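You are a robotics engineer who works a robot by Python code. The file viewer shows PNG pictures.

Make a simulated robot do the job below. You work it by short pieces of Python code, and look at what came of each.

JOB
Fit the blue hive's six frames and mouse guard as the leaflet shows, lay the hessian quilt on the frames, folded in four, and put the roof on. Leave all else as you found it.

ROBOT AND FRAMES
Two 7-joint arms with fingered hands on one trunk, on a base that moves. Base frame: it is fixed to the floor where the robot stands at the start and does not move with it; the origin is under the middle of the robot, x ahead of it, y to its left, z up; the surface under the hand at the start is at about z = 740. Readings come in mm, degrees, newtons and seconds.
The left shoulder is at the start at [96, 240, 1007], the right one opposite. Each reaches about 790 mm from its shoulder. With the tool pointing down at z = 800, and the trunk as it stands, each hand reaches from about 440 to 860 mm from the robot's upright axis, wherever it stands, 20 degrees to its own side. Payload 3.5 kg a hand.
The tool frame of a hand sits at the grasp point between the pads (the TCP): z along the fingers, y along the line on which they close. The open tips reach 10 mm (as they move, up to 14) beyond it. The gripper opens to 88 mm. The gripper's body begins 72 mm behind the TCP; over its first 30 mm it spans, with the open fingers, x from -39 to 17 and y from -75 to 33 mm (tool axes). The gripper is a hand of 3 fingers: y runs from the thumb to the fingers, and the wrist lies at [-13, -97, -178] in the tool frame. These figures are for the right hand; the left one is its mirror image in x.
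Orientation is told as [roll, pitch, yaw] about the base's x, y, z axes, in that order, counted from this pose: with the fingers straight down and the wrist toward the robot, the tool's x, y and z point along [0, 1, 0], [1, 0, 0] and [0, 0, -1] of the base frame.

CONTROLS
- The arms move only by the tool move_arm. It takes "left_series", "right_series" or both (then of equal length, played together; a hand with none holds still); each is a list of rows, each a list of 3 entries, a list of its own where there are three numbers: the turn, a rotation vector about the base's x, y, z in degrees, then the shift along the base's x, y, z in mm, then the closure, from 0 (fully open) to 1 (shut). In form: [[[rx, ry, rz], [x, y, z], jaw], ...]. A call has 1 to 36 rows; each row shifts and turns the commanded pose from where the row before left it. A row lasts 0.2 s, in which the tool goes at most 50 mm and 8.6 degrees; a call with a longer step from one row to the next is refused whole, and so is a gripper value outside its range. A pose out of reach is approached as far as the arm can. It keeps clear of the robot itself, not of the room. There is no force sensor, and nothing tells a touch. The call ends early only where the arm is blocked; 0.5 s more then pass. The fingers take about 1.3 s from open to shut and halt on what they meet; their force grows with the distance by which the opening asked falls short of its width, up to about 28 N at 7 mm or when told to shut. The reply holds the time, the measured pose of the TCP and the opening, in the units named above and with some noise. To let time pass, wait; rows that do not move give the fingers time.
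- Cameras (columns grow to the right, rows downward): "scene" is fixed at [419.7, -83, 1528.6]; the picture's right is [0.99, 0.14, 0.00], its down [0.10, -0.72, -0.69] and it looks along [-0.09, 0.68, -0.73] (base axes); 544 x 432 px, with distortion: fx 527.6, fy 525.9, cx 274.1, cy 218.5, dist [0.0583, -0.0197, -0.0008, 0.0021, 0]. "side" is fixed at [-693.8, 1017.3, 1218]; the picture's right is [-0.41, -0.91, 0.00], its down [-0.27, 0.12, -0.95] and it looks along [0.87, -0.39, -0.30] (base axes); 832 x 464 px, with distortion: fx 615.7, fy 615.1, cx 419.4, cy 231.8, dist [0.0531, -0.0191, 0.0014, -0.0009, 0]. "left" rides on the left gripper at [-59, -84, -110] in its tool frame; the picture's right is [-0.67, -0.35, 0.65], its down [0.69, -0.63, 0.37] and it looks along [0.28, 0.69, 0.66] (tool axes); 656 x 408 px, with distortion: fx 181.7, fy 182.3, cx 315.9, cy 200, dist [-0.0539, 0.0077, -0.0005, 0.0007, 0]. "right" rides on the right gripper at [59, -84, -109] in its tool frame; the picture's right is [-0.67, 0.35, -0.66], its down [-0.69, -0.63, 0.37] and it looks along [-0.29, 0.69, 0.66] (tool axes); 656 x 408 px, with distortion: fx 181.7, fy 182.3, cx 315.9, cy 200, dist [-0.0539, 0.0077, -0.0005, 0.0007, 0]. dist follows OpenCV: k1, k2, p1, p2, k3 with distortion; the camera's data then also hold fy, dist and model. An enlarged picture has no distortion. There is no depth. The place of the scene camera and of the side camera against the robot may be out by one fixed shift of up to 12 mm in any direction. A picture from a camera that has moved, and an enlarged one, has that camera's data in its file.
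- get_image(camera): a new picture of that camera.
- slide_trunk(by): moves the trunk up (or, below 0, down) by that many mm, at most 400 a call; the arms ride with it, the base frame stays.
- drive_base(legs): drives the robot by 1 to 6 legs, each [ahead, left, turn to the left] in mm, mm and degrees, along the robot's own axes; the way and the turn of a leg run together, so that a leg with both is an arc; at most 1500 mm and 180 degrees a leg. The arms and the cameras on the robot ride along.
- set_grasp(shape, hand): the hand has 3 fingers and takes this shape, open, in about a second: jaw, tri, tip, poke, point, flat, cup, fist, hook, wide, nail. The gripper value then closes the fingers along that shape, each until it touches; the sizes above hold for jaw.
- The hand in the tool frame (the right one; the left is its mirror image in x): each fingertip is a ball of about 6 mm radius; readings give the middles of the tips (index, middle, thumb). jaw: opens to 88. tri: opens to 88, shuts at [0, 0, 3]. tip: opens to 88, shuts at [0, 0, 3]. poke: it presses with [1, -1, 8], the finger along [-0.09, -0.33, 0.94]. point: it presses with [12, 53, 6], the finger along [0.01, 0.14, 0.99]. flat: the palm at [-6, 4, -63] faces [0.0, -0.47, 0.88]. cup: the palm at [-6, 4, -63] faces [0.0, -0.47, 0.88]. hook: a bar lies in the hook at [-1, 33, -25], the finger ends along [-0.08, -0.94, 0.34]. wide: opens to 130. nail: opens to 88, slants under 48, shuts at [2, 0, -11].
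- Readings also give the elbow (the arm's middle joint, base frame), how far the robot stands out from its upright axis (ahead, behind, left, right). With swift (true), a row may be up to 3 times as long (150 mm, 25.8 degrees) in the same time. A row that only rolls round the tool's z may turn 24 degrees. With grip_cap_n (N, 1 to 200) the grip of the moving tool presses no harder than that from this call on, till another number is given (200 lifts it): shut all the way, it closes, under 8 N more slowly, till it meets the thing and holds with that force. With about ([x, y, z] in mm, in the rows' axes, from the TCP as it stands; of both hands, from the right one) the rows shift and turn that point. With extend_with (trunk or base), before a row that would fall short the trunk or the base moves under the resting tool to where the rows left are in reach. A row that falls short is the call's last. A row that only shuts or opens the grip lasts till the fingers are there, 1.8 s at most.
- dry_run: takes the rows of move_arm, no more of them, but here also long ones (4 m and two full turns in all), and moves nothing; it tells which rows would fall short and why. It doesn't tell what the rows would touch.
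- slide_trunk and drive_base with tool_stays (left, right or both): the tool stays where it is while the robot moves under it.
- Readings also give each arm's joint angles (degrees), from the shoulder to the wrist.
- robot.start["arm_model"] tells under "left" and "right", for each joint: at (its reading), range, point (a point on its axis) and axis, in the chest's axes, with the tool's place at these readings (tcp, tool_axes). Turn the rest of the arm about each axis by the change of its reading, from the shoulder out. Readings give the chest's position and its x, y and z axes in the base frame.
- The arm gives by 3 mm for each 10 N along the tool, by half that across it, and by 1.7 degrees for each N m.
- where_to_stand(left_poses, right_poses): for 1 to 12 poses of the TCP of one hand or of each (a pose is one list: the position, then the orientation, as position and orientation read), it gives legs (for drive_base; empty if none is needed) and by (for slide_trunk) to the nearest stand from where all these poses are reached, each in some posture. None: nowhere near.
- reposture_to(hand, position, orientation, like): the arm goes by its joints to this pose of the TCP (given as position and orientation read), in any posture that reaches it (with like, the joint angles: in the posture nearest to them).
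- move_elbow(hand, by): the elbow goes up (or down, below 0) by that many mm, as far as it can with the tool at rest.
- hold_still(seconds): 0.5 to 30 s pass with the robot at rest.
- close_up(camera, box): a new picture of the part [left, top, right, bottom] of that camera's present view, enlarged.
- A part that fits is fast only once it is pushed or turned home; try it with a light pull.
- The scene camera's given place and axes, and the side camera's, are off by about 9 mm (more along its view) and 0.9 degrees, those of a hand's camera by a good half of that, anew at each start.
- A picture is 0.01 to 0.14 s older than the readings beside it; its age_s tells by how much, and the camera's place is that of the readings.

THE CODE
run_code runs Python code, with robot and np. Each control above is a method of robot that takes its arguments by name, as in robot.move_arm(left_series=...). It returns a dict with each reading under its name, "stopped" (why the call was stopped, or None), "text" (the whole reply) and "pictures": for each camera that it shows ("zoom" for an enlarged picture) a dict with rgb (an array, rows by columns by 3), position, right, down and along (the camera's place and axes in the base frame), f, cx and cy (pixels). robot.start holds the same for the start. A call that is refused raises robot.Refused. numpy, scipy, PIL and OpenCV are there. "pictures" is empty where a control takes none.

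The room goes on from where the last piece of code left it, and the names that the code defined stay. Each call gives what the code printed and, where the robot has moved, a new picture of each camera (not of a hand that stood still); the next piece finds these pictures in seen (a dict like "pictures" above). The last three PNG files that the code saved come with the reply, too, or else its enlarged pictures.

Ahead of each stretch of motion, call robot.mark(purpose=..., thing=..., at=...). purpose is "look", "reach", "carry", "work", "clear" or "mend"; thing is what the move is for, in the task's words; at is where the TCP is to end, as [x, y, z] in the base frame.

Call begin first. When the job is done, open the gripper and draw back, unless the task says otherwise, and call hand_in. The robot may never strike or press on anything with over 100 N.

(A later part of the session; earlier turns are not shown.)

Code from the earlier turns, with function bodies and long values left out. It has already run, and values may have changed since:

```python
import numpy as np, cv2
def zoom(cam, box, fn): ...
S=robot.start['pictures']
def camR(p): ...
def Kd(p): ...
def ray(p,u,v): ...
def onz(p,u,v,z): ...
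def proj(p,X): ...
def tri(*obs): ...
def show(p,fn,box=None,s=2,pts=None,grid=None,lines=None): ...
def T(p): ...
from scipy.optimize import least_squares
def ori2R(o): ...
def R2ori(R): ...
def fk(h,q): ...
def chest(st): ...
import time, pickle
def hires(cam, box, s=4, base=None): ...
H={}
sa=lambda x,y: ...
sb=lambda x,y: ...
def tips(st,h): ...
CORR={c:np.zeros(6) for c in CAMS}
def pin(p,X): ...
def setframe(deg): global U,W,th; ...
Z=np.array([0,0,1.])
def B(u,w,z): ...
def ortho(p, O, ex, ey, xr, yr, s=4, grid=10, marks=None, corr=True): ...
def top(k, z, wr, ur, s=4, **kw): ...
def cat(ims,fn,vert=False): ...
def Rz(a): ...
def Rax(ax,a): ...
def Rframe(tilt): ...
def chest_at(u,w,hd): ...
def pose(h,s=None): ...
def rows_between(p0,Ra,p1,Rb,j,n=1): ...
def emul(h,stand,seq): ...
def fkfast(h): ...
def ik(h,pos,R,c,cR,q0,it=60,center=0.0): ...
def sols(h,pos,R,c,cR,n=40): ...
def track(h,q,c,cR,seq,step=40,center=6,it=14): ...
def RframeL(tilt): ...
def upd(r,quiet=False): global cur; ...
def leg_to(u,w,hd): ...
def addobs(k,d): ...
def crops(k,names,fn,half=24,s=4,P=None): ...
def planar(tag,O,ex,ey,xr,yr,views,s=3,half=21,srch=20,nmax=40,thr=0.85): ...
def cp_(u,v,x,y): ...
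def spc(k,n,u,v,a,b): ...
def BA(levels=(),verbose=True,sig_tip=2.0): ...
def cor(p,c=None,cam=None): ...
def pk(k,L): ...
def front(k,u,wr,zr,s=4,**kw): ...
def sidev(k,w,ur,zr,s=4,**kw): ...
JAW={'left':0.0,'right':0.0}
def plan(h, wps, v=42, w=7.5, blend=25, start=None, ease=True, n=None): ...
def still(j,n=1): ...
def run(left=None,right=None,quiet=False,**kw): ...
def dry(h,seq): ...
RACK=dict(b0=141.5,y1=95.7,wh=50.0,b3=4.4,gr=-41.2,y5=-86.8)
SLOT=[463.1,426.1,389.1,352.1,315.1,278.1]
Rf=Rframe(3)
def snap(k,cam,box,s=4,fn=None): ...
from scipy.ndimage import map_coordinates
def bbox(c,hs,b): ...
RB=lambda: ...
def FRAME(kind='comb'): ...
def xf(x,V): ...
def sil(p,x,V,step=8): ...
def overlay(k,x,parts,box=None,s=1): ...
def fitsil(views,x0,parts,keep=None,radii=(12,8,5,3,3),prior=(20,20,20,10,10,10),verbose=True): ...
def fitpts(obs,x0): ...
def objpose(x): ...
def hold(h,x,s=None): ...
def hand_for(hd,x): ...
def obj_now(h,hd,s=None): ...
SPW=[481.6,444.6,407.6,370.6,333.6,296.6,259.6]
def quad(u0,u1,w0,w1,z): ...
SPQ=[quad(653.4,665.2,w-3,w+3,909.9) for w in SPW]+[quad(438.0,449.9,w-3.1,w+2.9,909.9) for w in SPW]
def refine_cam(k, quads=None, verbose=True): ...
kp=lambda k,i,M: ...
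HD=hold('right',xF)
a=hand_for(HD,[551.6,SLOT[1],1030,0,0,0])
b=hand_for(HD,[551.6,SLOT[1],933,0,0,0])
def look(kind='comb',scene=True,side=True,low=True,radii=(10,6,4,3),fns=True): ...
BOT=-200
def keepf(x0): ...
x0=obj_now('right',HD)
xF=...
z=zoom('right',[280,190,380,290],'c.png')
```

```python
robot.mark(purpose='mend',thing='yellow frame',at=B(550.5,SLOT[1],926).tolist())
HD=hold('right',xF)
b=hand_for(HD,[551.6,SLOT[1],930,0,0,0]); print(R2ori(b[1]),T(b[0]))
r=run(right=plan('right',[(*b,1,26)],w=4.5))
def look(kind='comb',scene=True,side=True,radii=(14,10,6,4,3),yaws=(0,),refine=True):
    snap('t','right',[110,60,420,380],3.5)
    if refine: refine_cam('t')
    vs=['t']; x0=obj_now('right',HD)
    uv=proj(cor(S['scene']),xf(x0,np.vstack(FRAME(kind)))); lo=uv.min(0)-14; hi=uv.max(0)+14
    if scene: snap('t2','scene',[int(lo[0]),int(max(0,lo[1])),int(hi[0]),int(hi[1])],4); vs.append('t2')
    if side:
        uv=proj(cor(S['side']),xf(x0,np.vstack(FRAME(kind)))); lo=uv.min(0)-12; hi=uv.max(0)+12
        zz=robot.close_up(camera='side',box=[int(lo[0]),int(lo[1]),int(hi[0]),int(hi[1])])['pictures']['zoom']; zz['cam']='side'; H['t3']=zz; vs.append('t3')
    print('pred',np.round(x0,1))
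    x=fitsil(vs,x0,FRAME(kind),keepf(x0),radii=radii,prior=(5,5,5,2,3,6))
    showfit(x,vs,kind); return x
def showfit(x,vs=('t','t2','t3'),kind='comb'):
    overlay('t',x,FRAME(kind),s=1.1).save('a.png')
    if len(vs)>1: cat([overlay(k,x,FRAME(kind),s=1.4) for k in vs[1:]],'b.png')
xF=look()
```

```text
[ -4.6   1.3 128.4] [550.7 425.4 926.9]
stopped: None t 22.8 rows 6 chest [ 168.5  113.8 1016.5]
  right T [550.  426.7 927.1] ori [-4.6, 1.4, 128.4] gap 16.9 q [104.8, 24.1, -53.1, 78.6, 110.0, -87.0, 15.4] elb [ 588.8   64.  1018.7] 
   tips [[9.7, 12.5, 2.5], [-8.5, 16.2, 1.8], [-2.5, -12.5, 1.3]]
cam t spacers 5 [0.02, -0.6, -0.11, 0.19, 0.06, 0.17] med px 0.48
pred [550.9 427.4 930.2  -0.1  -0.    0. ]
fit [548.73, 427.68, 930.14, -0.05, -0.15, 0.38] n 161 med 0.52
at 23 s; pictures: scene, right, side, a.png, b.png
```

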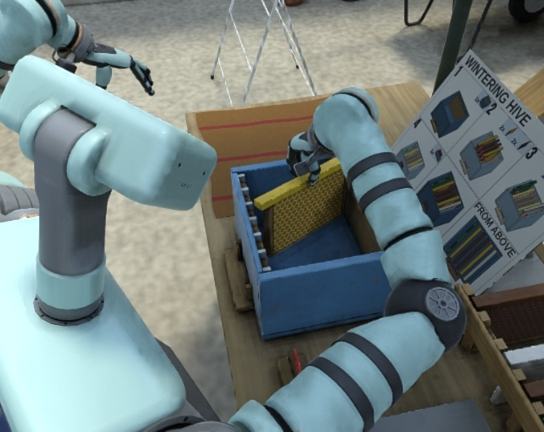

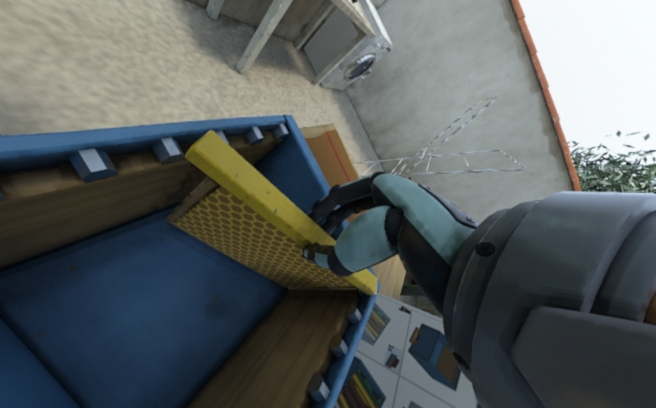

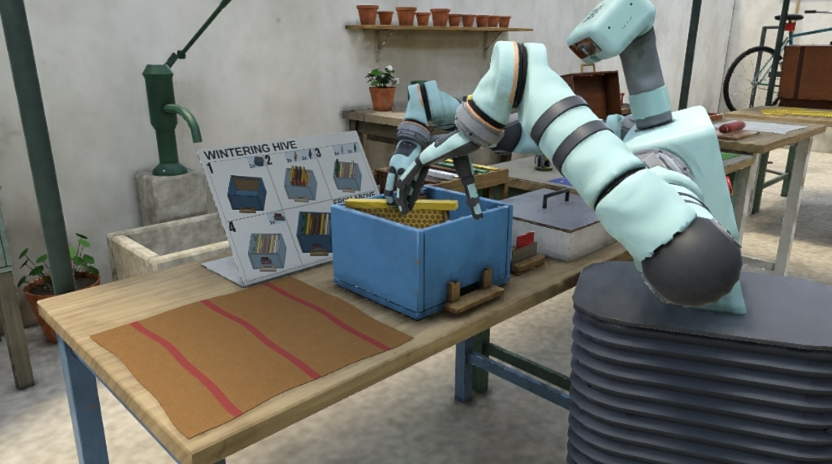

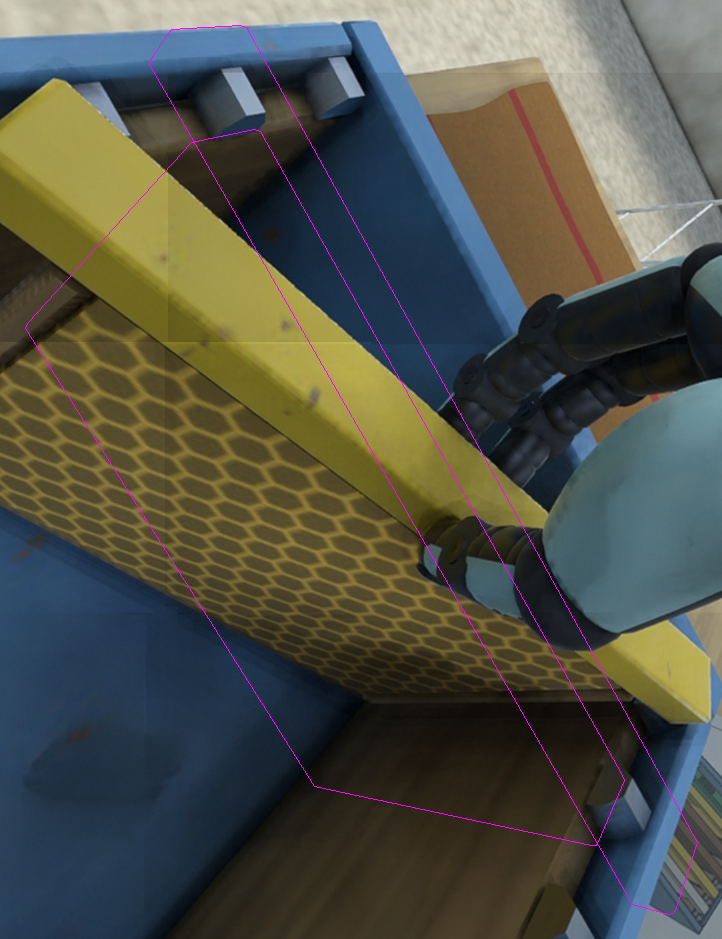

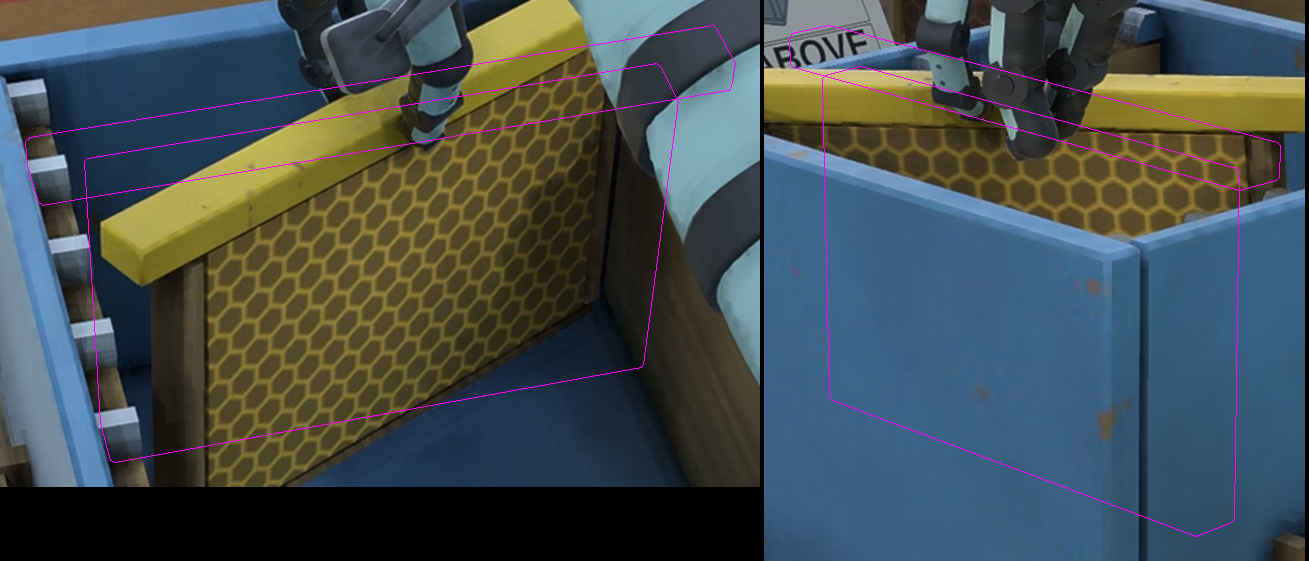

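```python
p,R=pose('right'); Rt=Rframe(4.5)
r=run(right=still(1,1)+plan('right',[(B(550.3,425.8,927),Rt,1,26)],w=3.0),grip_cap_n=10)
HD=hold('right',np.array([551,426,930,0,0,0.]))
xF=look()
```

```text
stopped: None t 24.8 rows 8 chest [ 168.4  114.1 1016.5]
  right T [552.1 426.3 926.9] ori [-4.8, 0.0, 111.1] gap 18.4 q [106.6, 27.0, -57.8, 86.1, 99.5, -84.0, 38.6] elb [ 593.6   52.8 1031. ] 
   tips [[4.2, 15.3, 3.2], [-7.6, 14.3, 1.8], [-0.1, -12.8, 1.5]]
cam t spacers 5 [0.18, -0.02, 0.19, 0.03, -0.0, -0.02] med px 0.49
pred [551. 426. 930.   0.   0.   0.]
fit [547.54, 429.85, 931.01, -1.07, 0.62, -2.39] n 290 med 0.7
at 25 s; pictures: scene, right, side, a.png, b.png
```

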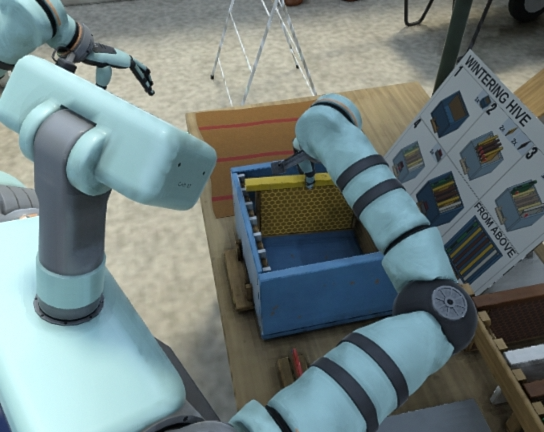

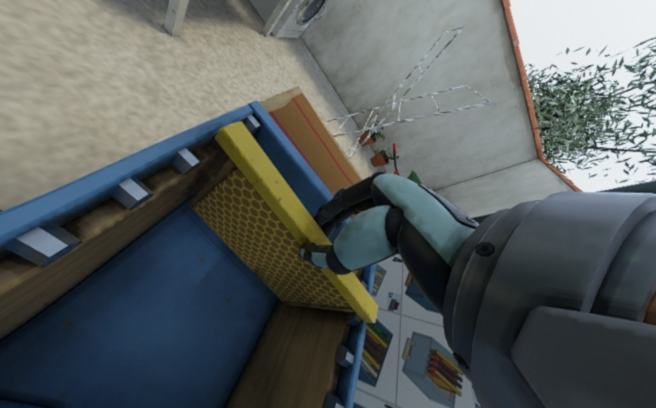

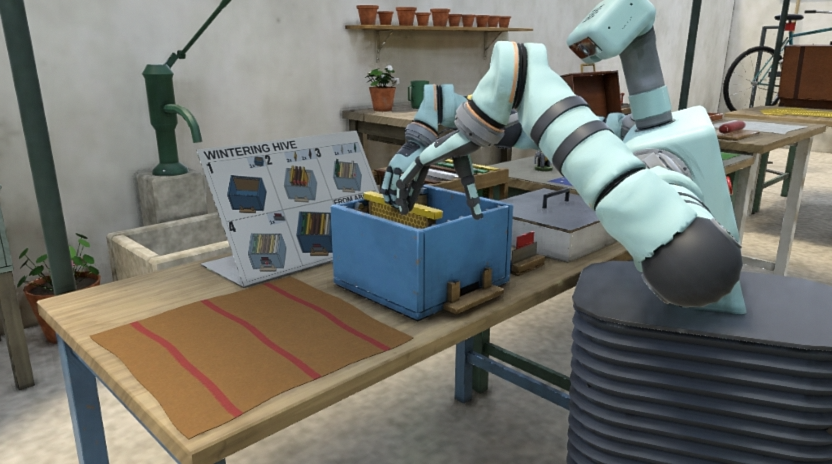

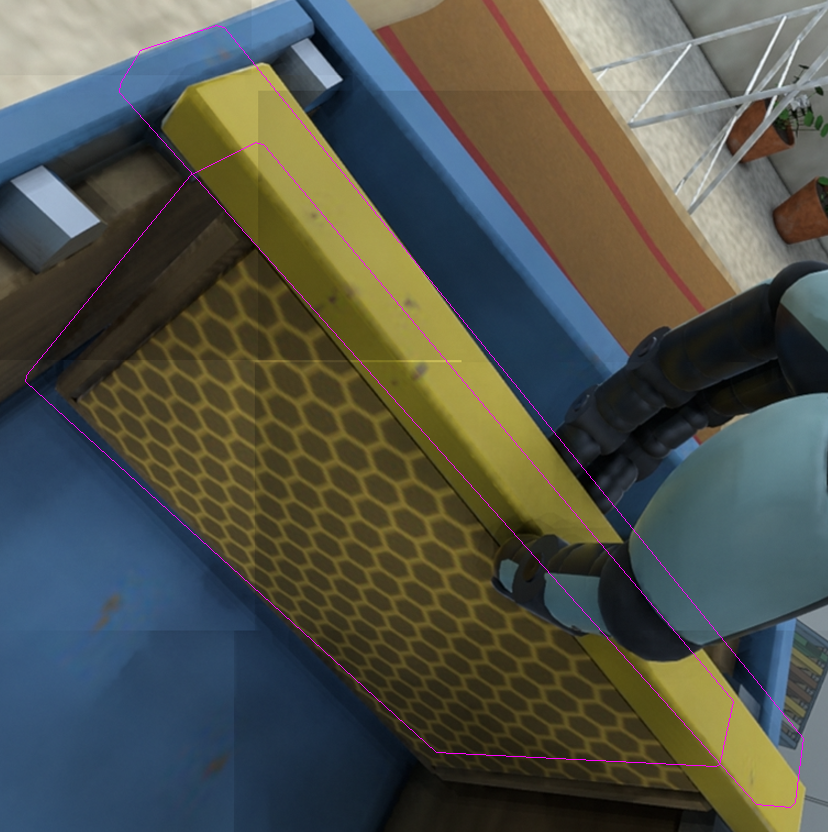

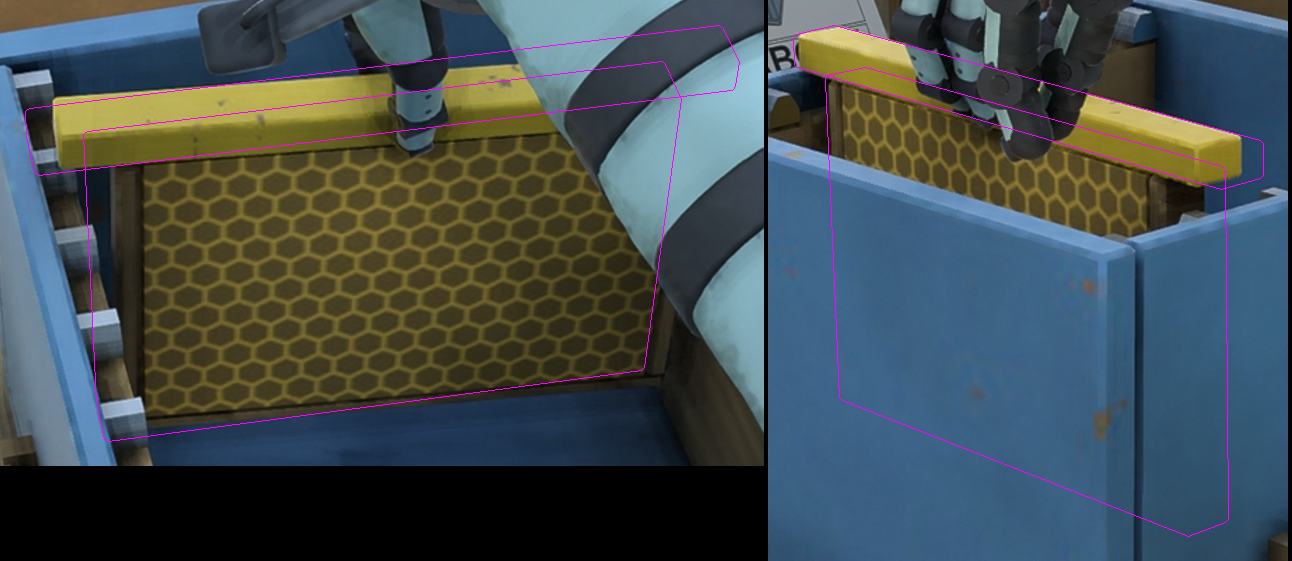

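```python
def score(views,x,parts,keep):
    tot=0
    for k in views:
        p=cor(H[k]); 
        if '_lab' not in H[k]: H[k]['_lab']=cv2.GaussianBlur(cv2.cvtColor(H[k]['rgb'],cv2.COLOR_RGB2LAB).astype(np.float32),(0,0),0.9)
        L=H[k]['_lab']; hulls=[sil(p,x,V) for V in parts]
        for i,(M,Nn,hh) in enumerate(hulls):
            uv,_=pin(p,xf(x,M)); ok=keep(k,i,M)
            for j in range(i): ok&=np.array([cv2.pointPolygonTest(hulls[j][2].astype(np.float32),(float(a),float(b)),True)<-4 for a,b in uv])
            a,b=uv[ok]+2*Nn[ok],uv[ok]-2*Nn[ok]
            if not len(a): continue
            g=np.stack([map_coordinates(L[...,c],[a[:,1],a[:,0]],order=1)-map_coordinates(L[...,c],[b[:,1],b[:,0]],order=1) for c in range(3)],-1)
            tot+=np.minimum(np.linalg.norm(g*[.6,1.3,1.3],axis=1),25).sum()
    return tot
def multifit(vs,x0,parts,keep,yaws=(-12,-8,-4,0,4,8,12),pitches=(0,),dus=(0,),radii=(14,10,6,4,3),prior=(6,6,6,3,4,10)):
    res=[]
    for yw in yaws:
      for pt in pitches:
       for du in dus:
        x=x0+np.array([du,0,0,0,pt,yw]); x=fitsil(vs,x,parts,keep,radii=radii,prior=prior,verbose=False); res.append((score(vs,x,parts,keep),x))
    res.sort(key=lambda a:-a[0])
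    for s,x in res[:3]: print(int(s),np.round(x,2).tolist())
    return res[0][1]
t0=time.time(); x0=np.array([554,426.5,930,0,0,0.]); xF=multifit(['t','t2','t3'],x0,FRAME(),keepf(x0)); showfit(xF); print(time.time()-t0)
```

```text
8773 [555.53, 425.02, 929.83, 0.55, 1.5, -5.2]
8767 [555.52, 425.02, 929.84, 0.55, 1.48, -5.22]
5870 [555.62, 429.76, 930.8, -0.91, 0.58, -2.68]
7.610076189041138
at 25 s; pictures: a.png, b.png
```

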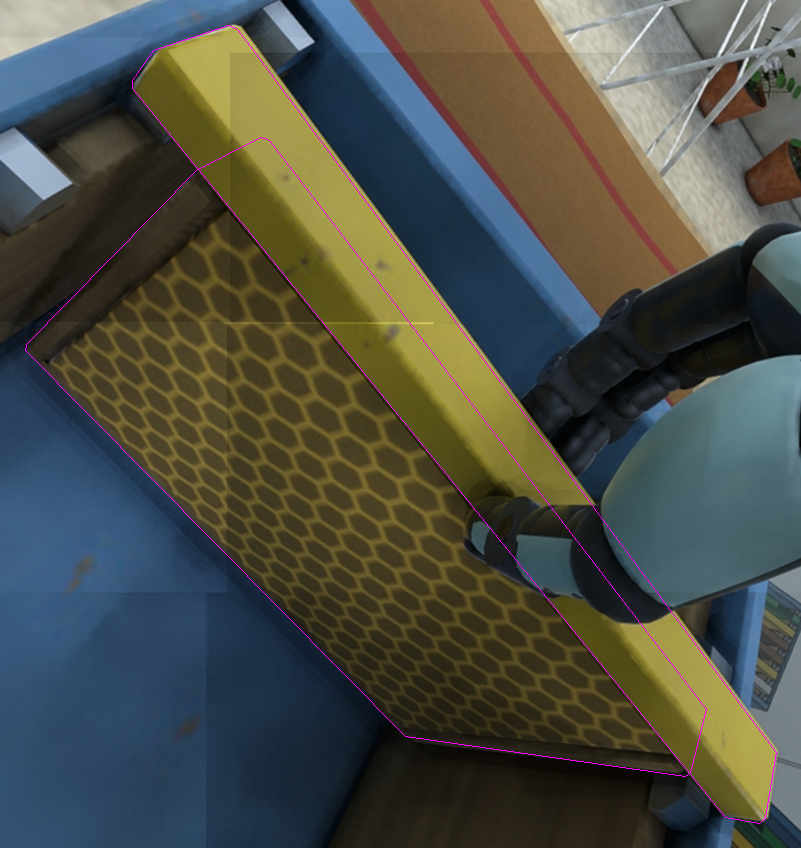

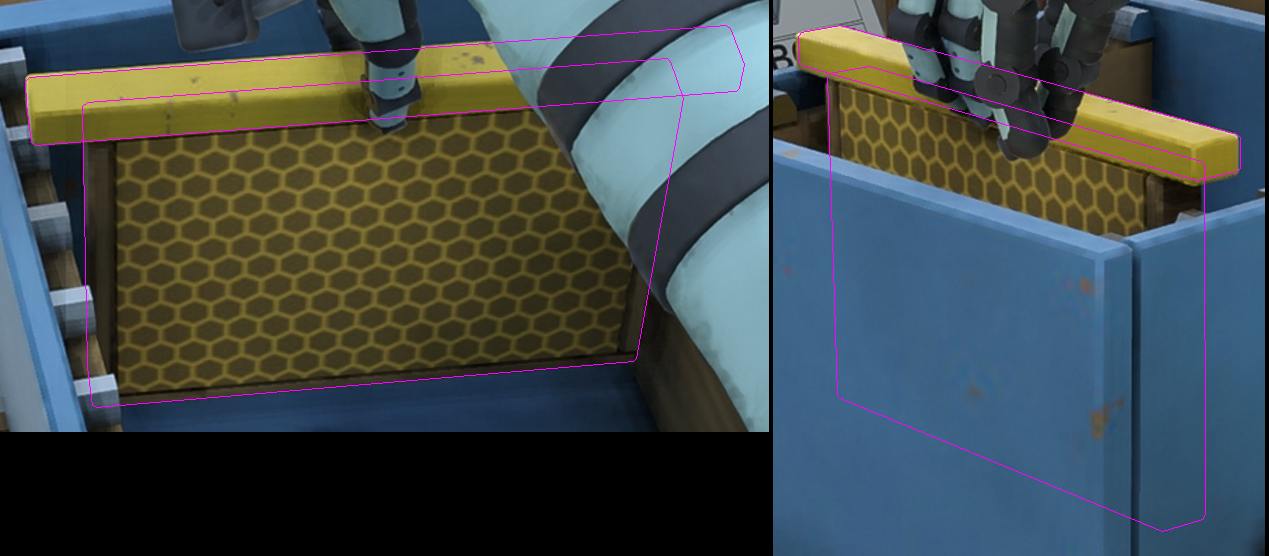

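```python
HD=hold('right',xF)
b=hand_for(HD,[551.6,SLOT[1],928,0,0,0]); print(R2ori(b[1]),T(b[0]))
r=run(right=plan('right',[(*b,1,10)],w=1.5))
def look(kind='comb',scene=True,side=True,refine=True,**kw):
    snap('t','right',[110,60,420,380],3.5)
    if refine: refine_cam('t')
    vs=['t']; x0=obj_now('right',HD)
    uv=proj(cor(S['scene']),xf(x0,np.vstack(FRAME(kind)))); lo=uv.min(0)-14; hi=uv.max(0)+14
    if scene: snap('t2','scene',[int(lo[0]),int(max(0,lo[1])),int(hi[0]),int(hi[1])],4); vs.append('t2')
    if side:
        uv=proj(cor(S['side']),xf(x0,np.vstack(FRAME(kind)))); lo=uv.min(0)-12; hi=uv.max(0)+12
        zz=robot.close_up(camera='side',box=[int(lo[0]),int(lo[1]),int(hi[0]),int(hi[1])])['pictures']['zoom']; zz['cam']='side'; H['t3']=zz; vs.append('t3')
    print('pred',np.round(x0,1))
    x=multifit(vs,x0,FRAME(kind),keepf(x0),**kw)
    showfit(x,vs,kind); return x
xF=look()
```

```text
[ -6.3   0.6 116.3] [548.1 427.  925. ]
stopped: None t 26.2 rows 5 chest [ 168.6  114.  1016.5]
  right T [546.5 425.5 925.9] ori [-5.9, 0.8, 116.2] gap 18.4 q [106.3, 26.2, -57.1, 85.4, 101.3, -84.5, 32.8] elb [ 589.8   56.9 1028.5] 
   tips [[4.2, 15.3, 3.2], [-8.5, 14.6, 1.8], [-0.1, -12.8, 1.5]]
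cam t spacers 6 [-0.53, 0.45, 1.02, 0.08, -0.0, 0.03] med px 0.48
pred [549.9 424.6 928.9  -0.2   0.3  -0.1]
8822 [550.33, 425.8, 928.24, -0.12, 1.1, 0.02]
8814 [550.33, 425.8, 928.24, -0.12, 1.1, 0.02]
5409 [549.91, 423.27, 927.98, 1.62, 0.46, 1.4]
at 26 s; pictures: scene, right, side, a.png, b.png
```

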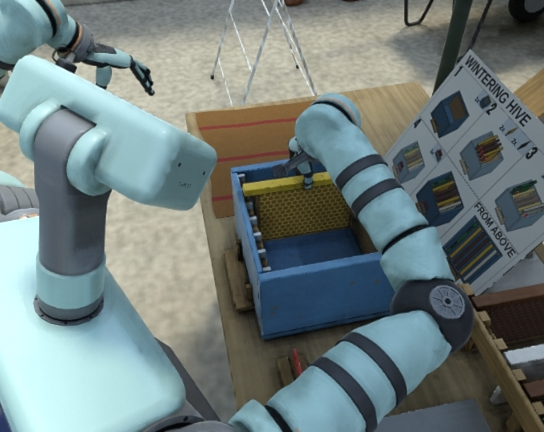

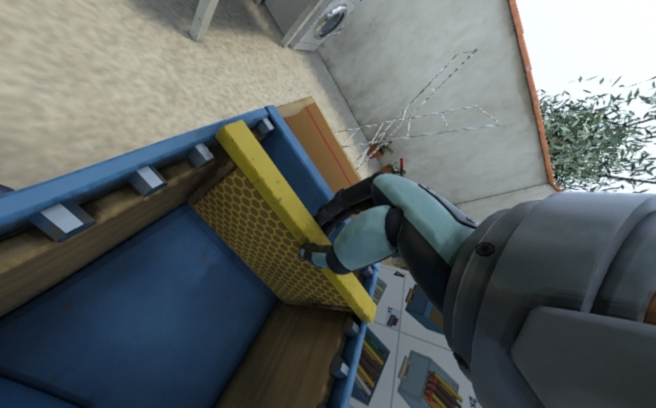

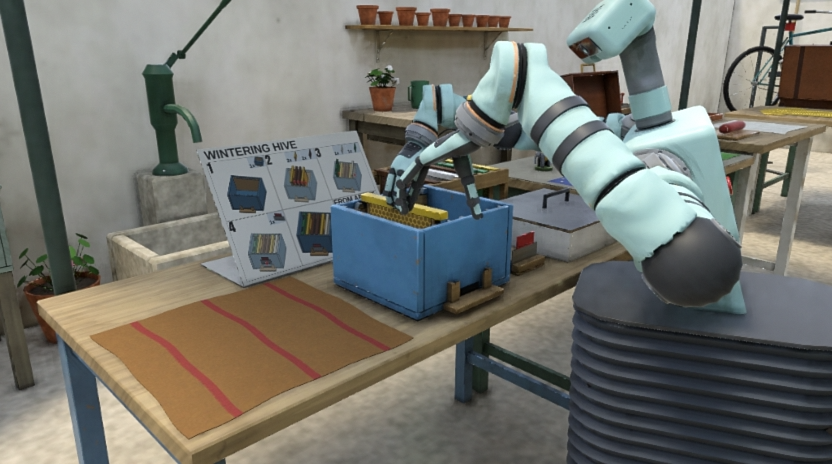

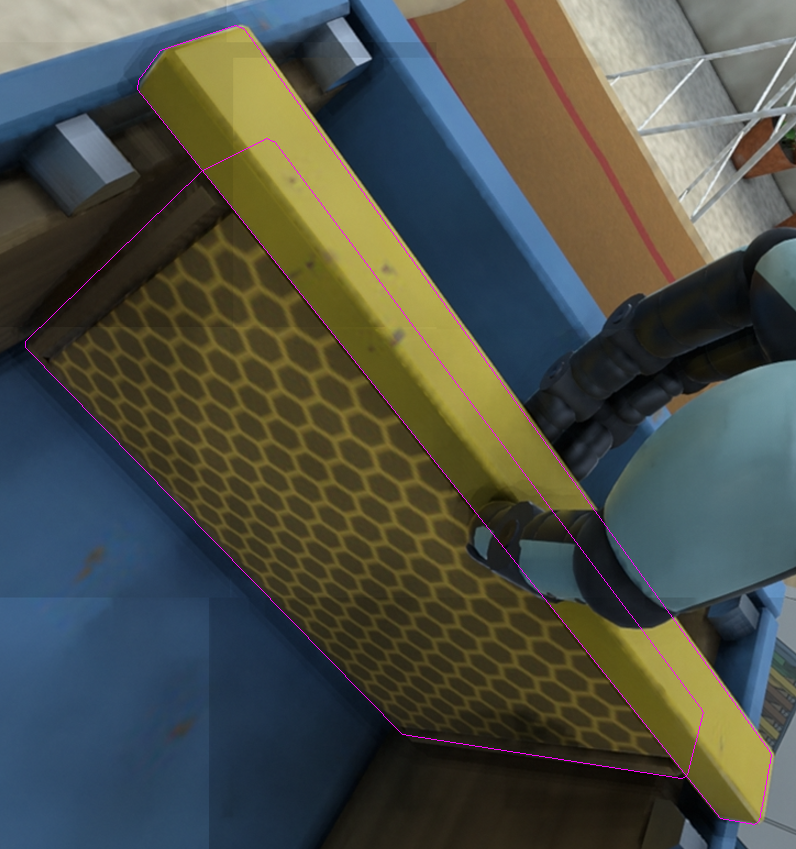

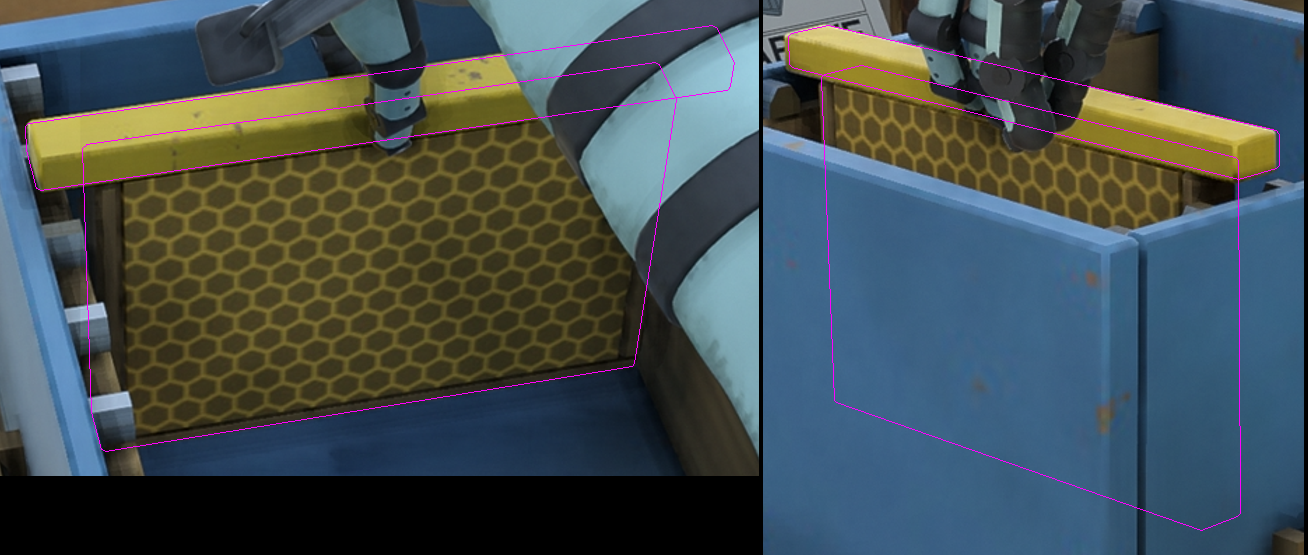

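```python
robot.mark(purpose='carry',thing='yellow frame',at=B(548,425.8,908.5).tolist())
HD=hold('right',xF)
a=hand_for(HD,[551.5,SLOT[1],925,0,0.5,0]); b=hand_for(HD,[551.5,SLOT[1],911,0,0.3,0])
r=run(right=plan('right',[(*a,1,4),(*b,1,6)],blend=0,ease=False))
xF=look(yaws=(-3,0,3))
```

```text
stopped: None t 27.4 rows 4 chest [ 168.2  113.8 1016.6]
  right T [548.5 425.9 909.5] ori [-6.9, 0.5, 116.2] gap 18.4 q [104.4, 26.0, -57.8, 86.1, 98.5, -83.0, 32.2] elb [ 592.6   50.1 1019.8] 
   tips [[4.2, 15.3, 3.2], [-8.8, 13.9, 2.2], [-0.1, -12.8, 1.5]]
cam t spacers 8 [1.02, 2.22, -0.23, -0.9, 0.06, -0.05] med px 0.3
pred [552.4 426.2 911.9   0.3   0.1   0. ]
5672 [551.92, 427.4, 912.6, 0.5, 0.23, 0.33]
5665 [551.92, 427.34, 912.67, 0.51, 0.17, 0.28]
5664 [551.92, 427.33, 912.68, 0.51, 0.17, 0.28]
at 27 s; pictures: scene, right, side, a.png, b.png
```

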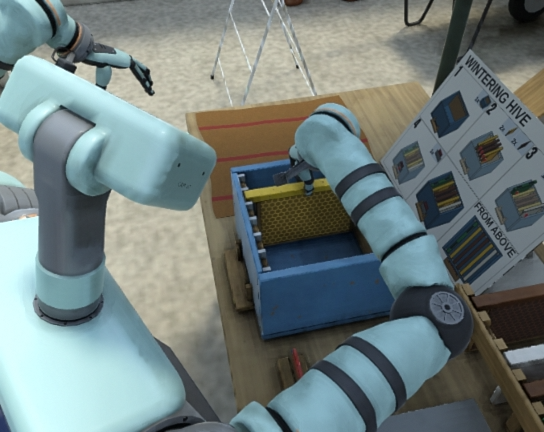

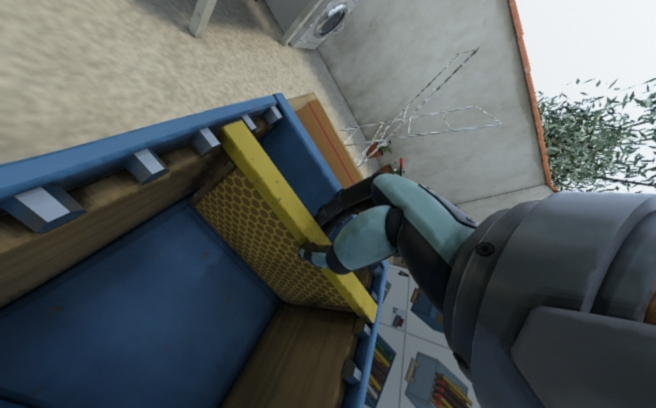

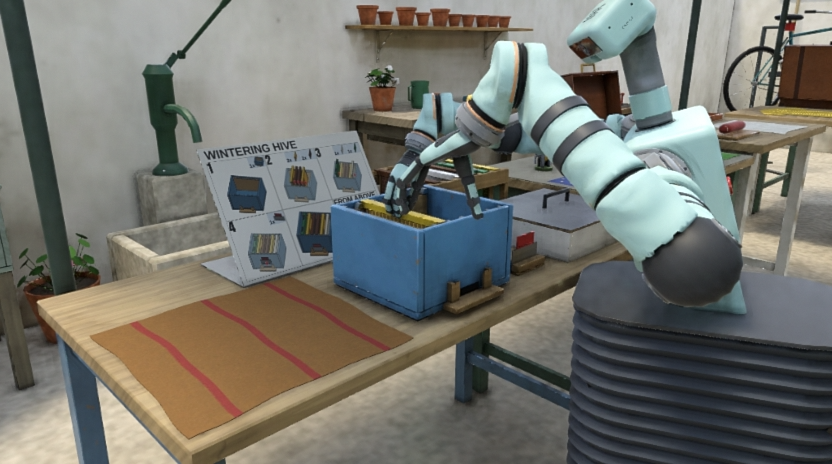

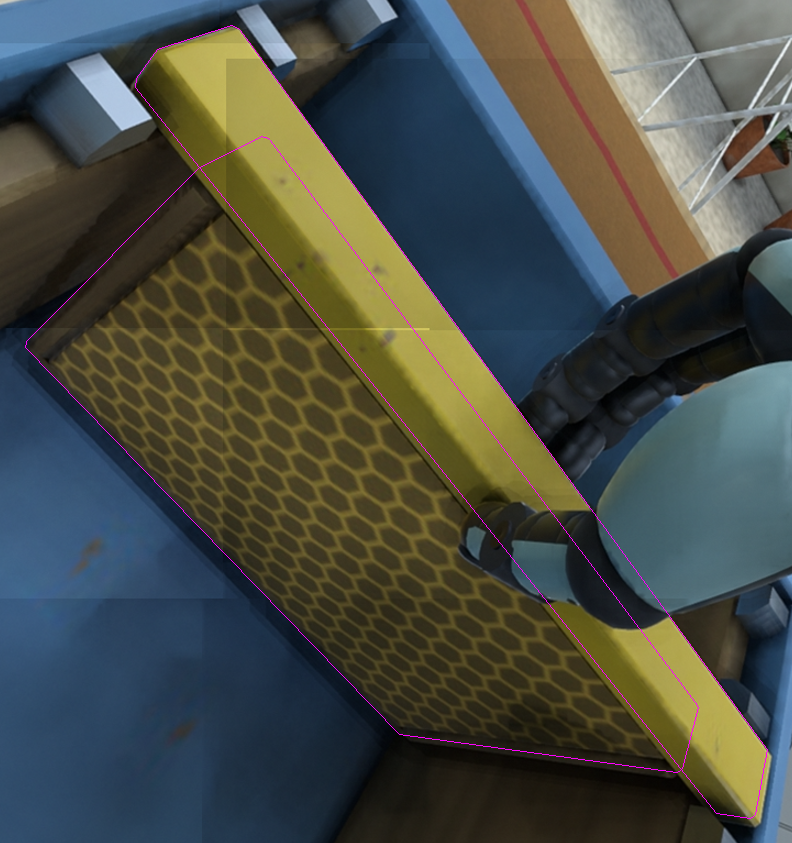

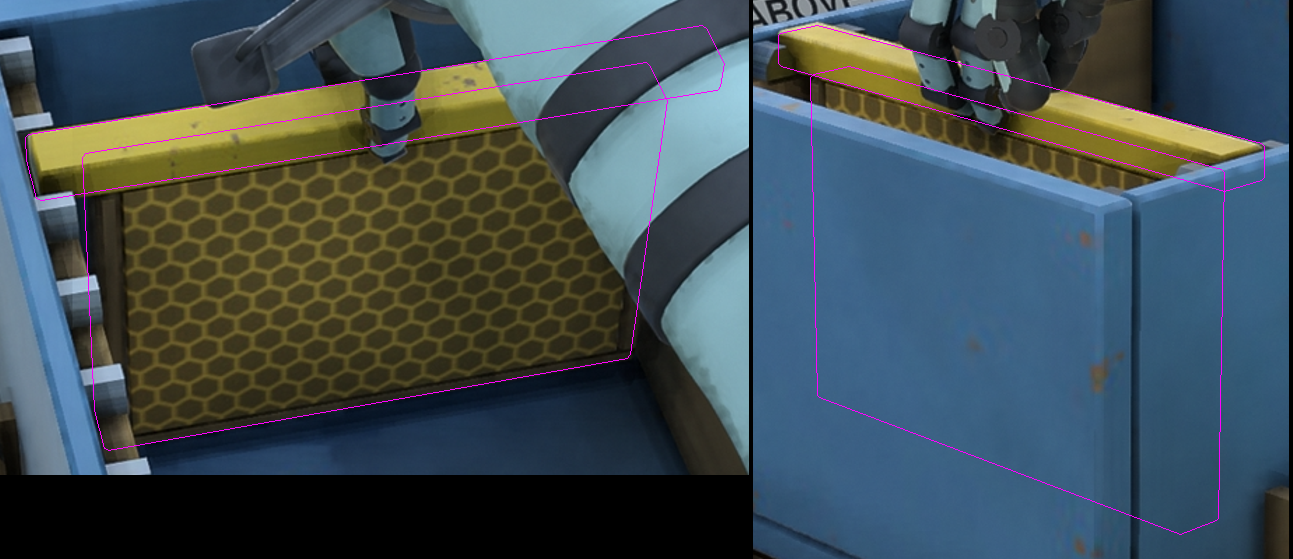

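```python
GU=838.6; GZ=890.0
def let_go_and_reach(thing,nxt,nthing,jo=0.66):
    p,R=pose('right')
    robot.mark(purpose='clear',thing=thing,at=(p+np.array([0,0,30])).tolist())
    r=run(right=still(jo,1)+[[[0,0,0],[0,0,8],jo],[[0,0,0],[0,0,20],jo]],quiet=True)
    robot.mark(purpose='reach',thing=nthing,at=B(GU,RACK[nxt],GZ).tolist())
    p,R=pose('right')
    return run(right=plan('right',[(p+np.array([0,0,16]),R,0.64,25),(B(GU,RACK[nxt],945),Rf,0.62,44),(B(GU,RACK[nxt],GZ),Rf,0.62,15)],blend=[14,22]))
r=let_go_and_reach('yellow frame','b0','brown frame')
snap('t2','scene',[215,140,425,300],4,'a.png')
snap('t','right',[200,100,400,300],3,'b.png')
```

```text
stopped: None t 33.5 rows 15 chest [ 169.6  113.  1015.7]
  right T [840.9 139.1 889.2] ori [-2.8, -0.2, 110.9] gap 33.6 q [86.7, 55.8, -38.6, 59.5, 125.9, -95.8, -18.6] elb [ 618.  -119.4  995.8] 
   tips [[4.9, 21.6, 3.5], [-8.5, 23.4, 3.2], [-0.1, -22.7, 1.7]]
at 34 s; pictures: scene, right, side, a.png, b.png
```

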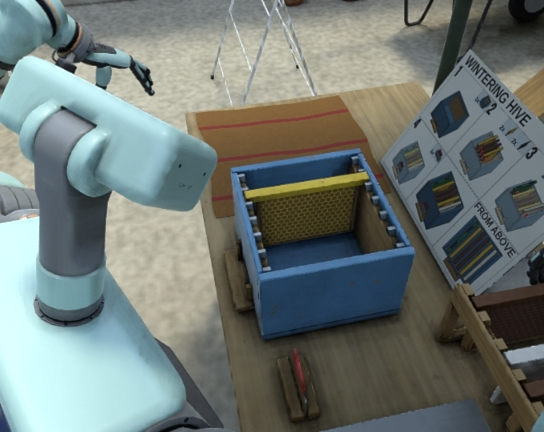

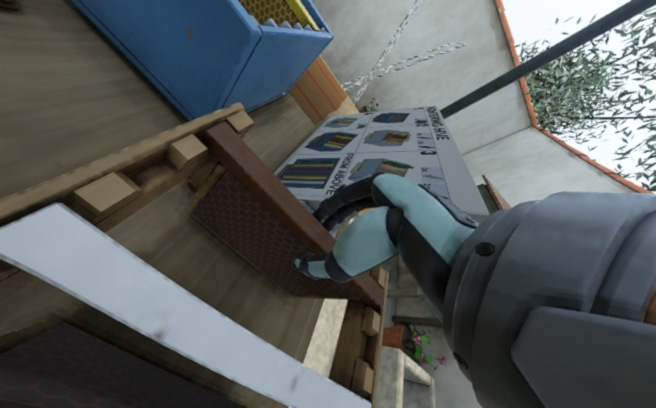

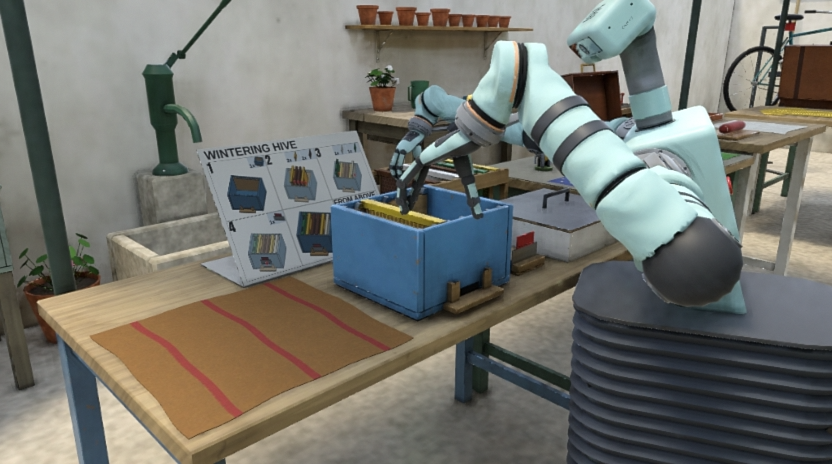

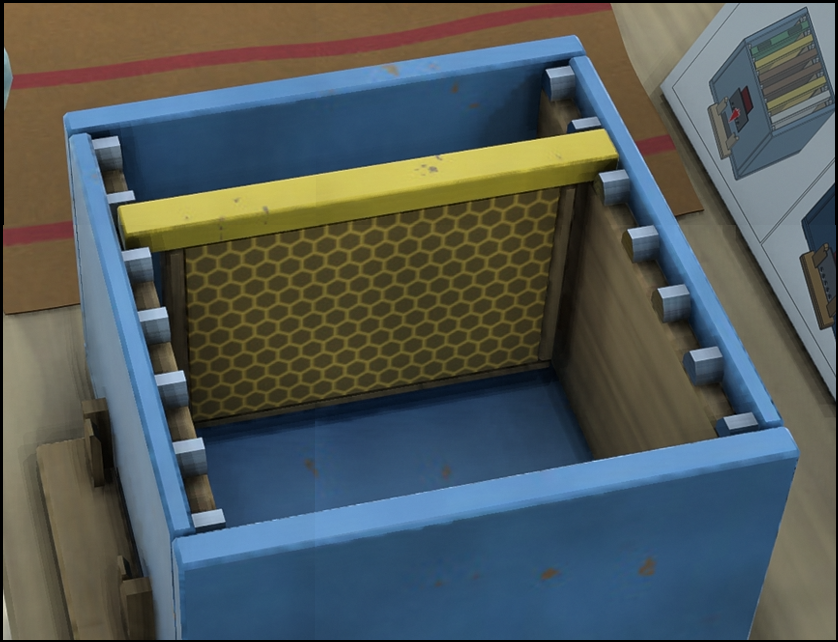

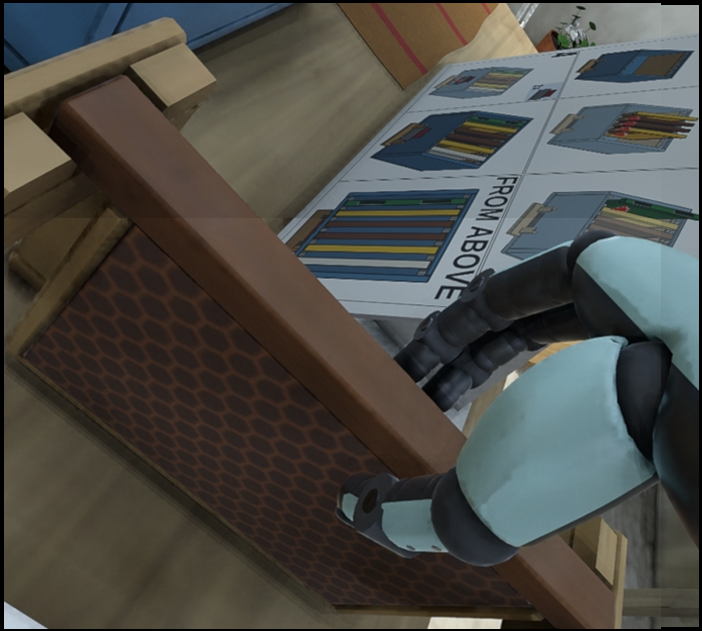

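```python
CMD={h:pose(h)[0].copy() for h in JAW}
_run=run
def run(left=None,right=None,quiet=False,**kw):
    r=_run(left,right,quiet,**kw)
    for h,rows in(('left',left),('right',right)):
        if rows:
            CMD[h]=CMD[h]+np.sum([a[1] for a in rows],axis=0); e=pose(h)[0]-CMD[h]
            CMD[h]=CMD[h]+(e if np.linalg.norm(e)>6 or r.get('stopped') or 'about' in kw else 0.3*e)
    return r
def cst(h): return CMD[h].copy(),pose(h)[1]
def grip_and_carry(n,s,thing,kind='comb',cap=10):
    global HD
    p,R=pose('right'); d=B(GU,RACK[n],GZ)-p
    rows=([[[0,0,0],d.tolist(),0.7]] if np.linalg.norm(d)>1.3 else [])+still(1.0,1)
    r=run(right=rows,grip_cap_n=cap)
    HD=hold('right',np.array([838.4,RACK[n],894.5,0,0,0]))
    c=hand_for(HD,[551.6,SLOT[s],1066,0,0,0])
    robot.mark(purpose='carry',thing=thing,at=hand_for(HD,[551.6,SLOT[s],911.5,0,0,0])[0].tolist())
    p,R=pose('right'); c0=CMD['right']
    return run(right=plan('right',[(c0+Z*60,R,1,24),(c0+Z*174,R,1,34),(*c,1,40)],blend=[0,22],start=cst('right')))
r=grip_and_carry('b0',2,'brown frame')
xF=look()
```

```text
stopped: None t 35.0 rows 2 chest [ 169.7  113.1 1015.7]
  right T [838.5 142.  890.4] ori [-2.8, -0.2, 110.9] gap 18.4 q [86.7, 55.9, -38.7, 60.5, 125.7, -95.6, -17.7] elb [ 615.8 -123.4  995.5] 
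   tips [[5.3, 12.8, 2.4], [-9.1, 13.2, 1.9], [-0.5, -15.9, 1.9]]
stopped: None t 38.9 rows 17 chest [ 168.4  114.  1013.3]
  right T [ 551.5  391.4 1063.6] ori [-2.8, -0.2, 110.8] gap 17.8 q [121.4, 33.8, -54.2, 80.7, 120.9, -94.3, 39.8] elb [ 587.6   32.4 1120.7] 
   tips [[5.3, 12.8, 2.4], [-9.1, 13.2, 1.9], [0.4, -15.5, 0.7]]
cam t spacers 6 [0.17, 0.37, 0.58, -0.03, -0.09, -0.02] med px 0.47
pred [ 551.4  390.9 1067.7    0.     0.    -0.1]
8787 [554.0, 389.02, 1066.85, 1.08, 1.24, -1.53]
8782 [554.01, 389.02, 1066.86, 1.08, 1.24, -1.52]
7000 [554.95, 394.68, 1066.99, -1.58, 1.57, -4.13]
at 39 s; pictures: scene, right, side, a.png, b.png
```

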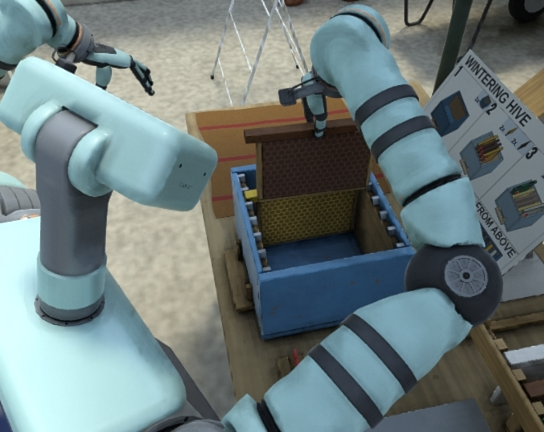

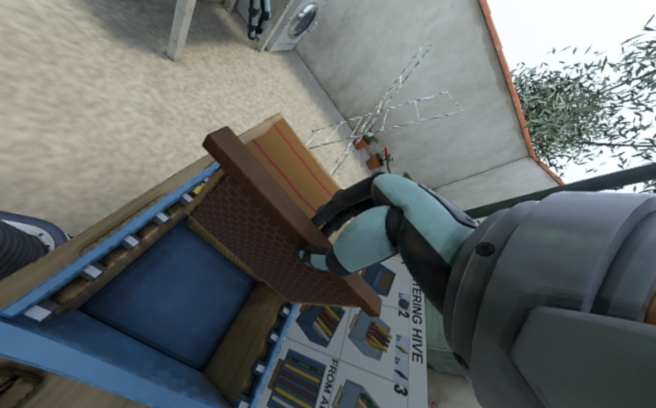

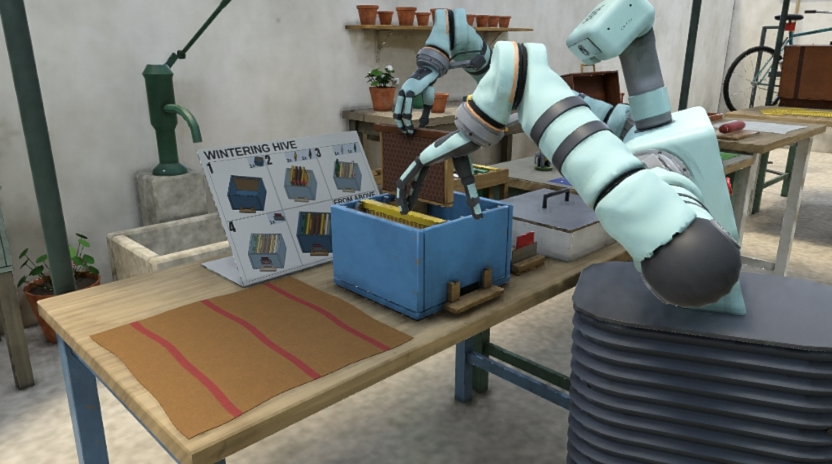

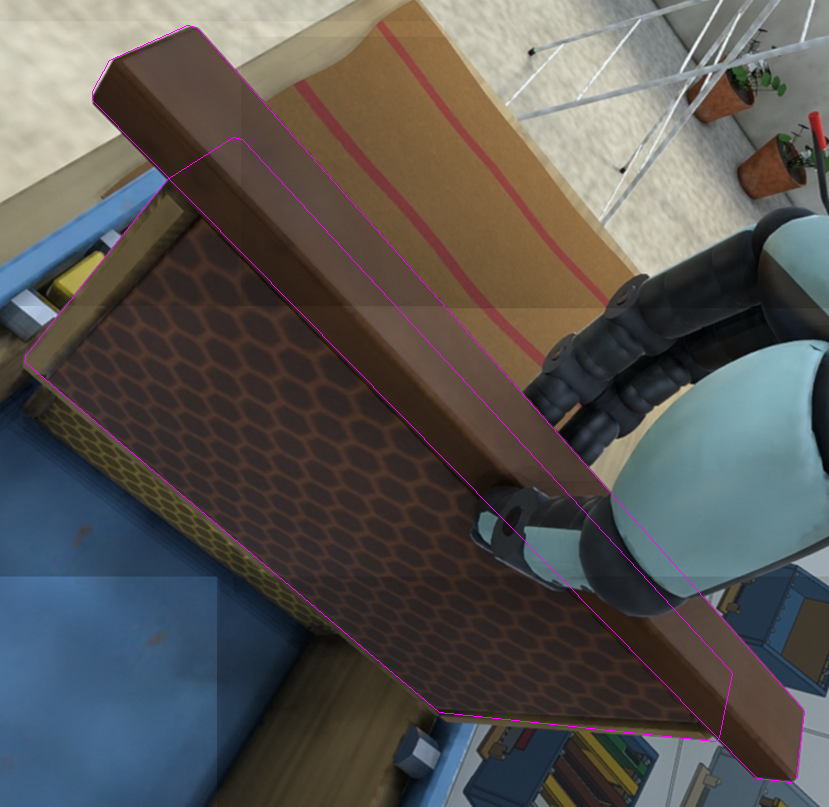

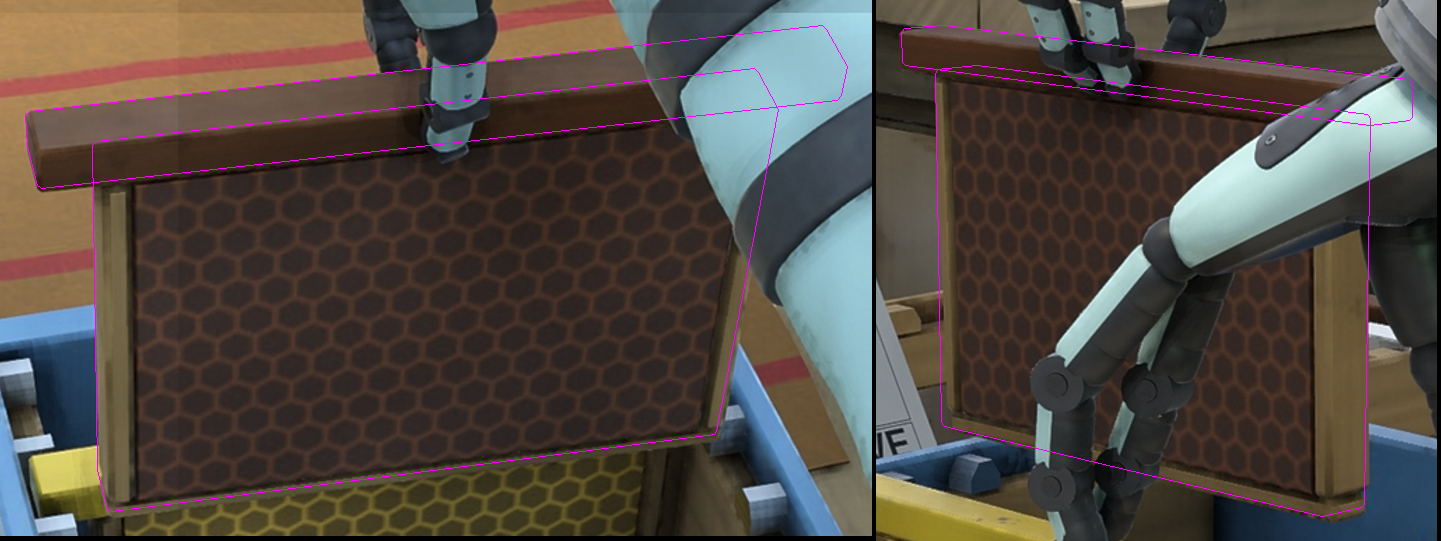

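```python
def lower(s,z=929):
    global HD
    HD=hold('right',xF)
    a=hand_for(HD,[551.6,SLOT[s],1035,0,0,0]); b=hand_for(HD,[551.6,SLOT[s],z,0,0,0])
    return run(right=plan('right',[(*a,1,18),(*b,1,24)],blend=0,start=cst('right')))
r=lower(2)
xF=look(yaws=(-6,-3,0,3,6))
```

```text
stopped: None t 41.0 rows 8 chest [ 168.4  114.1 1013.4]
  right T [548.7 392.4 926.1] ori [-4.0, 0.8, 112.6] gap 16.4 q [106.2, 33.2, -59.0, 93.7, 103.2, -83.5, 39.4] elb [ 603.5   24.2 1037.5] 
   tips [[5.3, 12.8, 2.4], [-10.0, 13.0, 4.1], [0.4, -15.5, 0.7]]
cam t spacers 6 [-0.25, -0.11, 0.22, 0.04, -0.02, 0.05] med px 0.49
pred [551.2 390.1 929.4   0.1   0.    0.3]
6512 [551.22, 391.25, 929.12, -0.46, 0.15, -0.39]
6504 [551.23, 391.23, 929.13, -0.46, 0.16, -0.39]
6502 [551.24, 391.23, 929.14, -0.45, 0.16, -0.39]
at 41 s; pictures: scene, right, side, a.png, b.png
```

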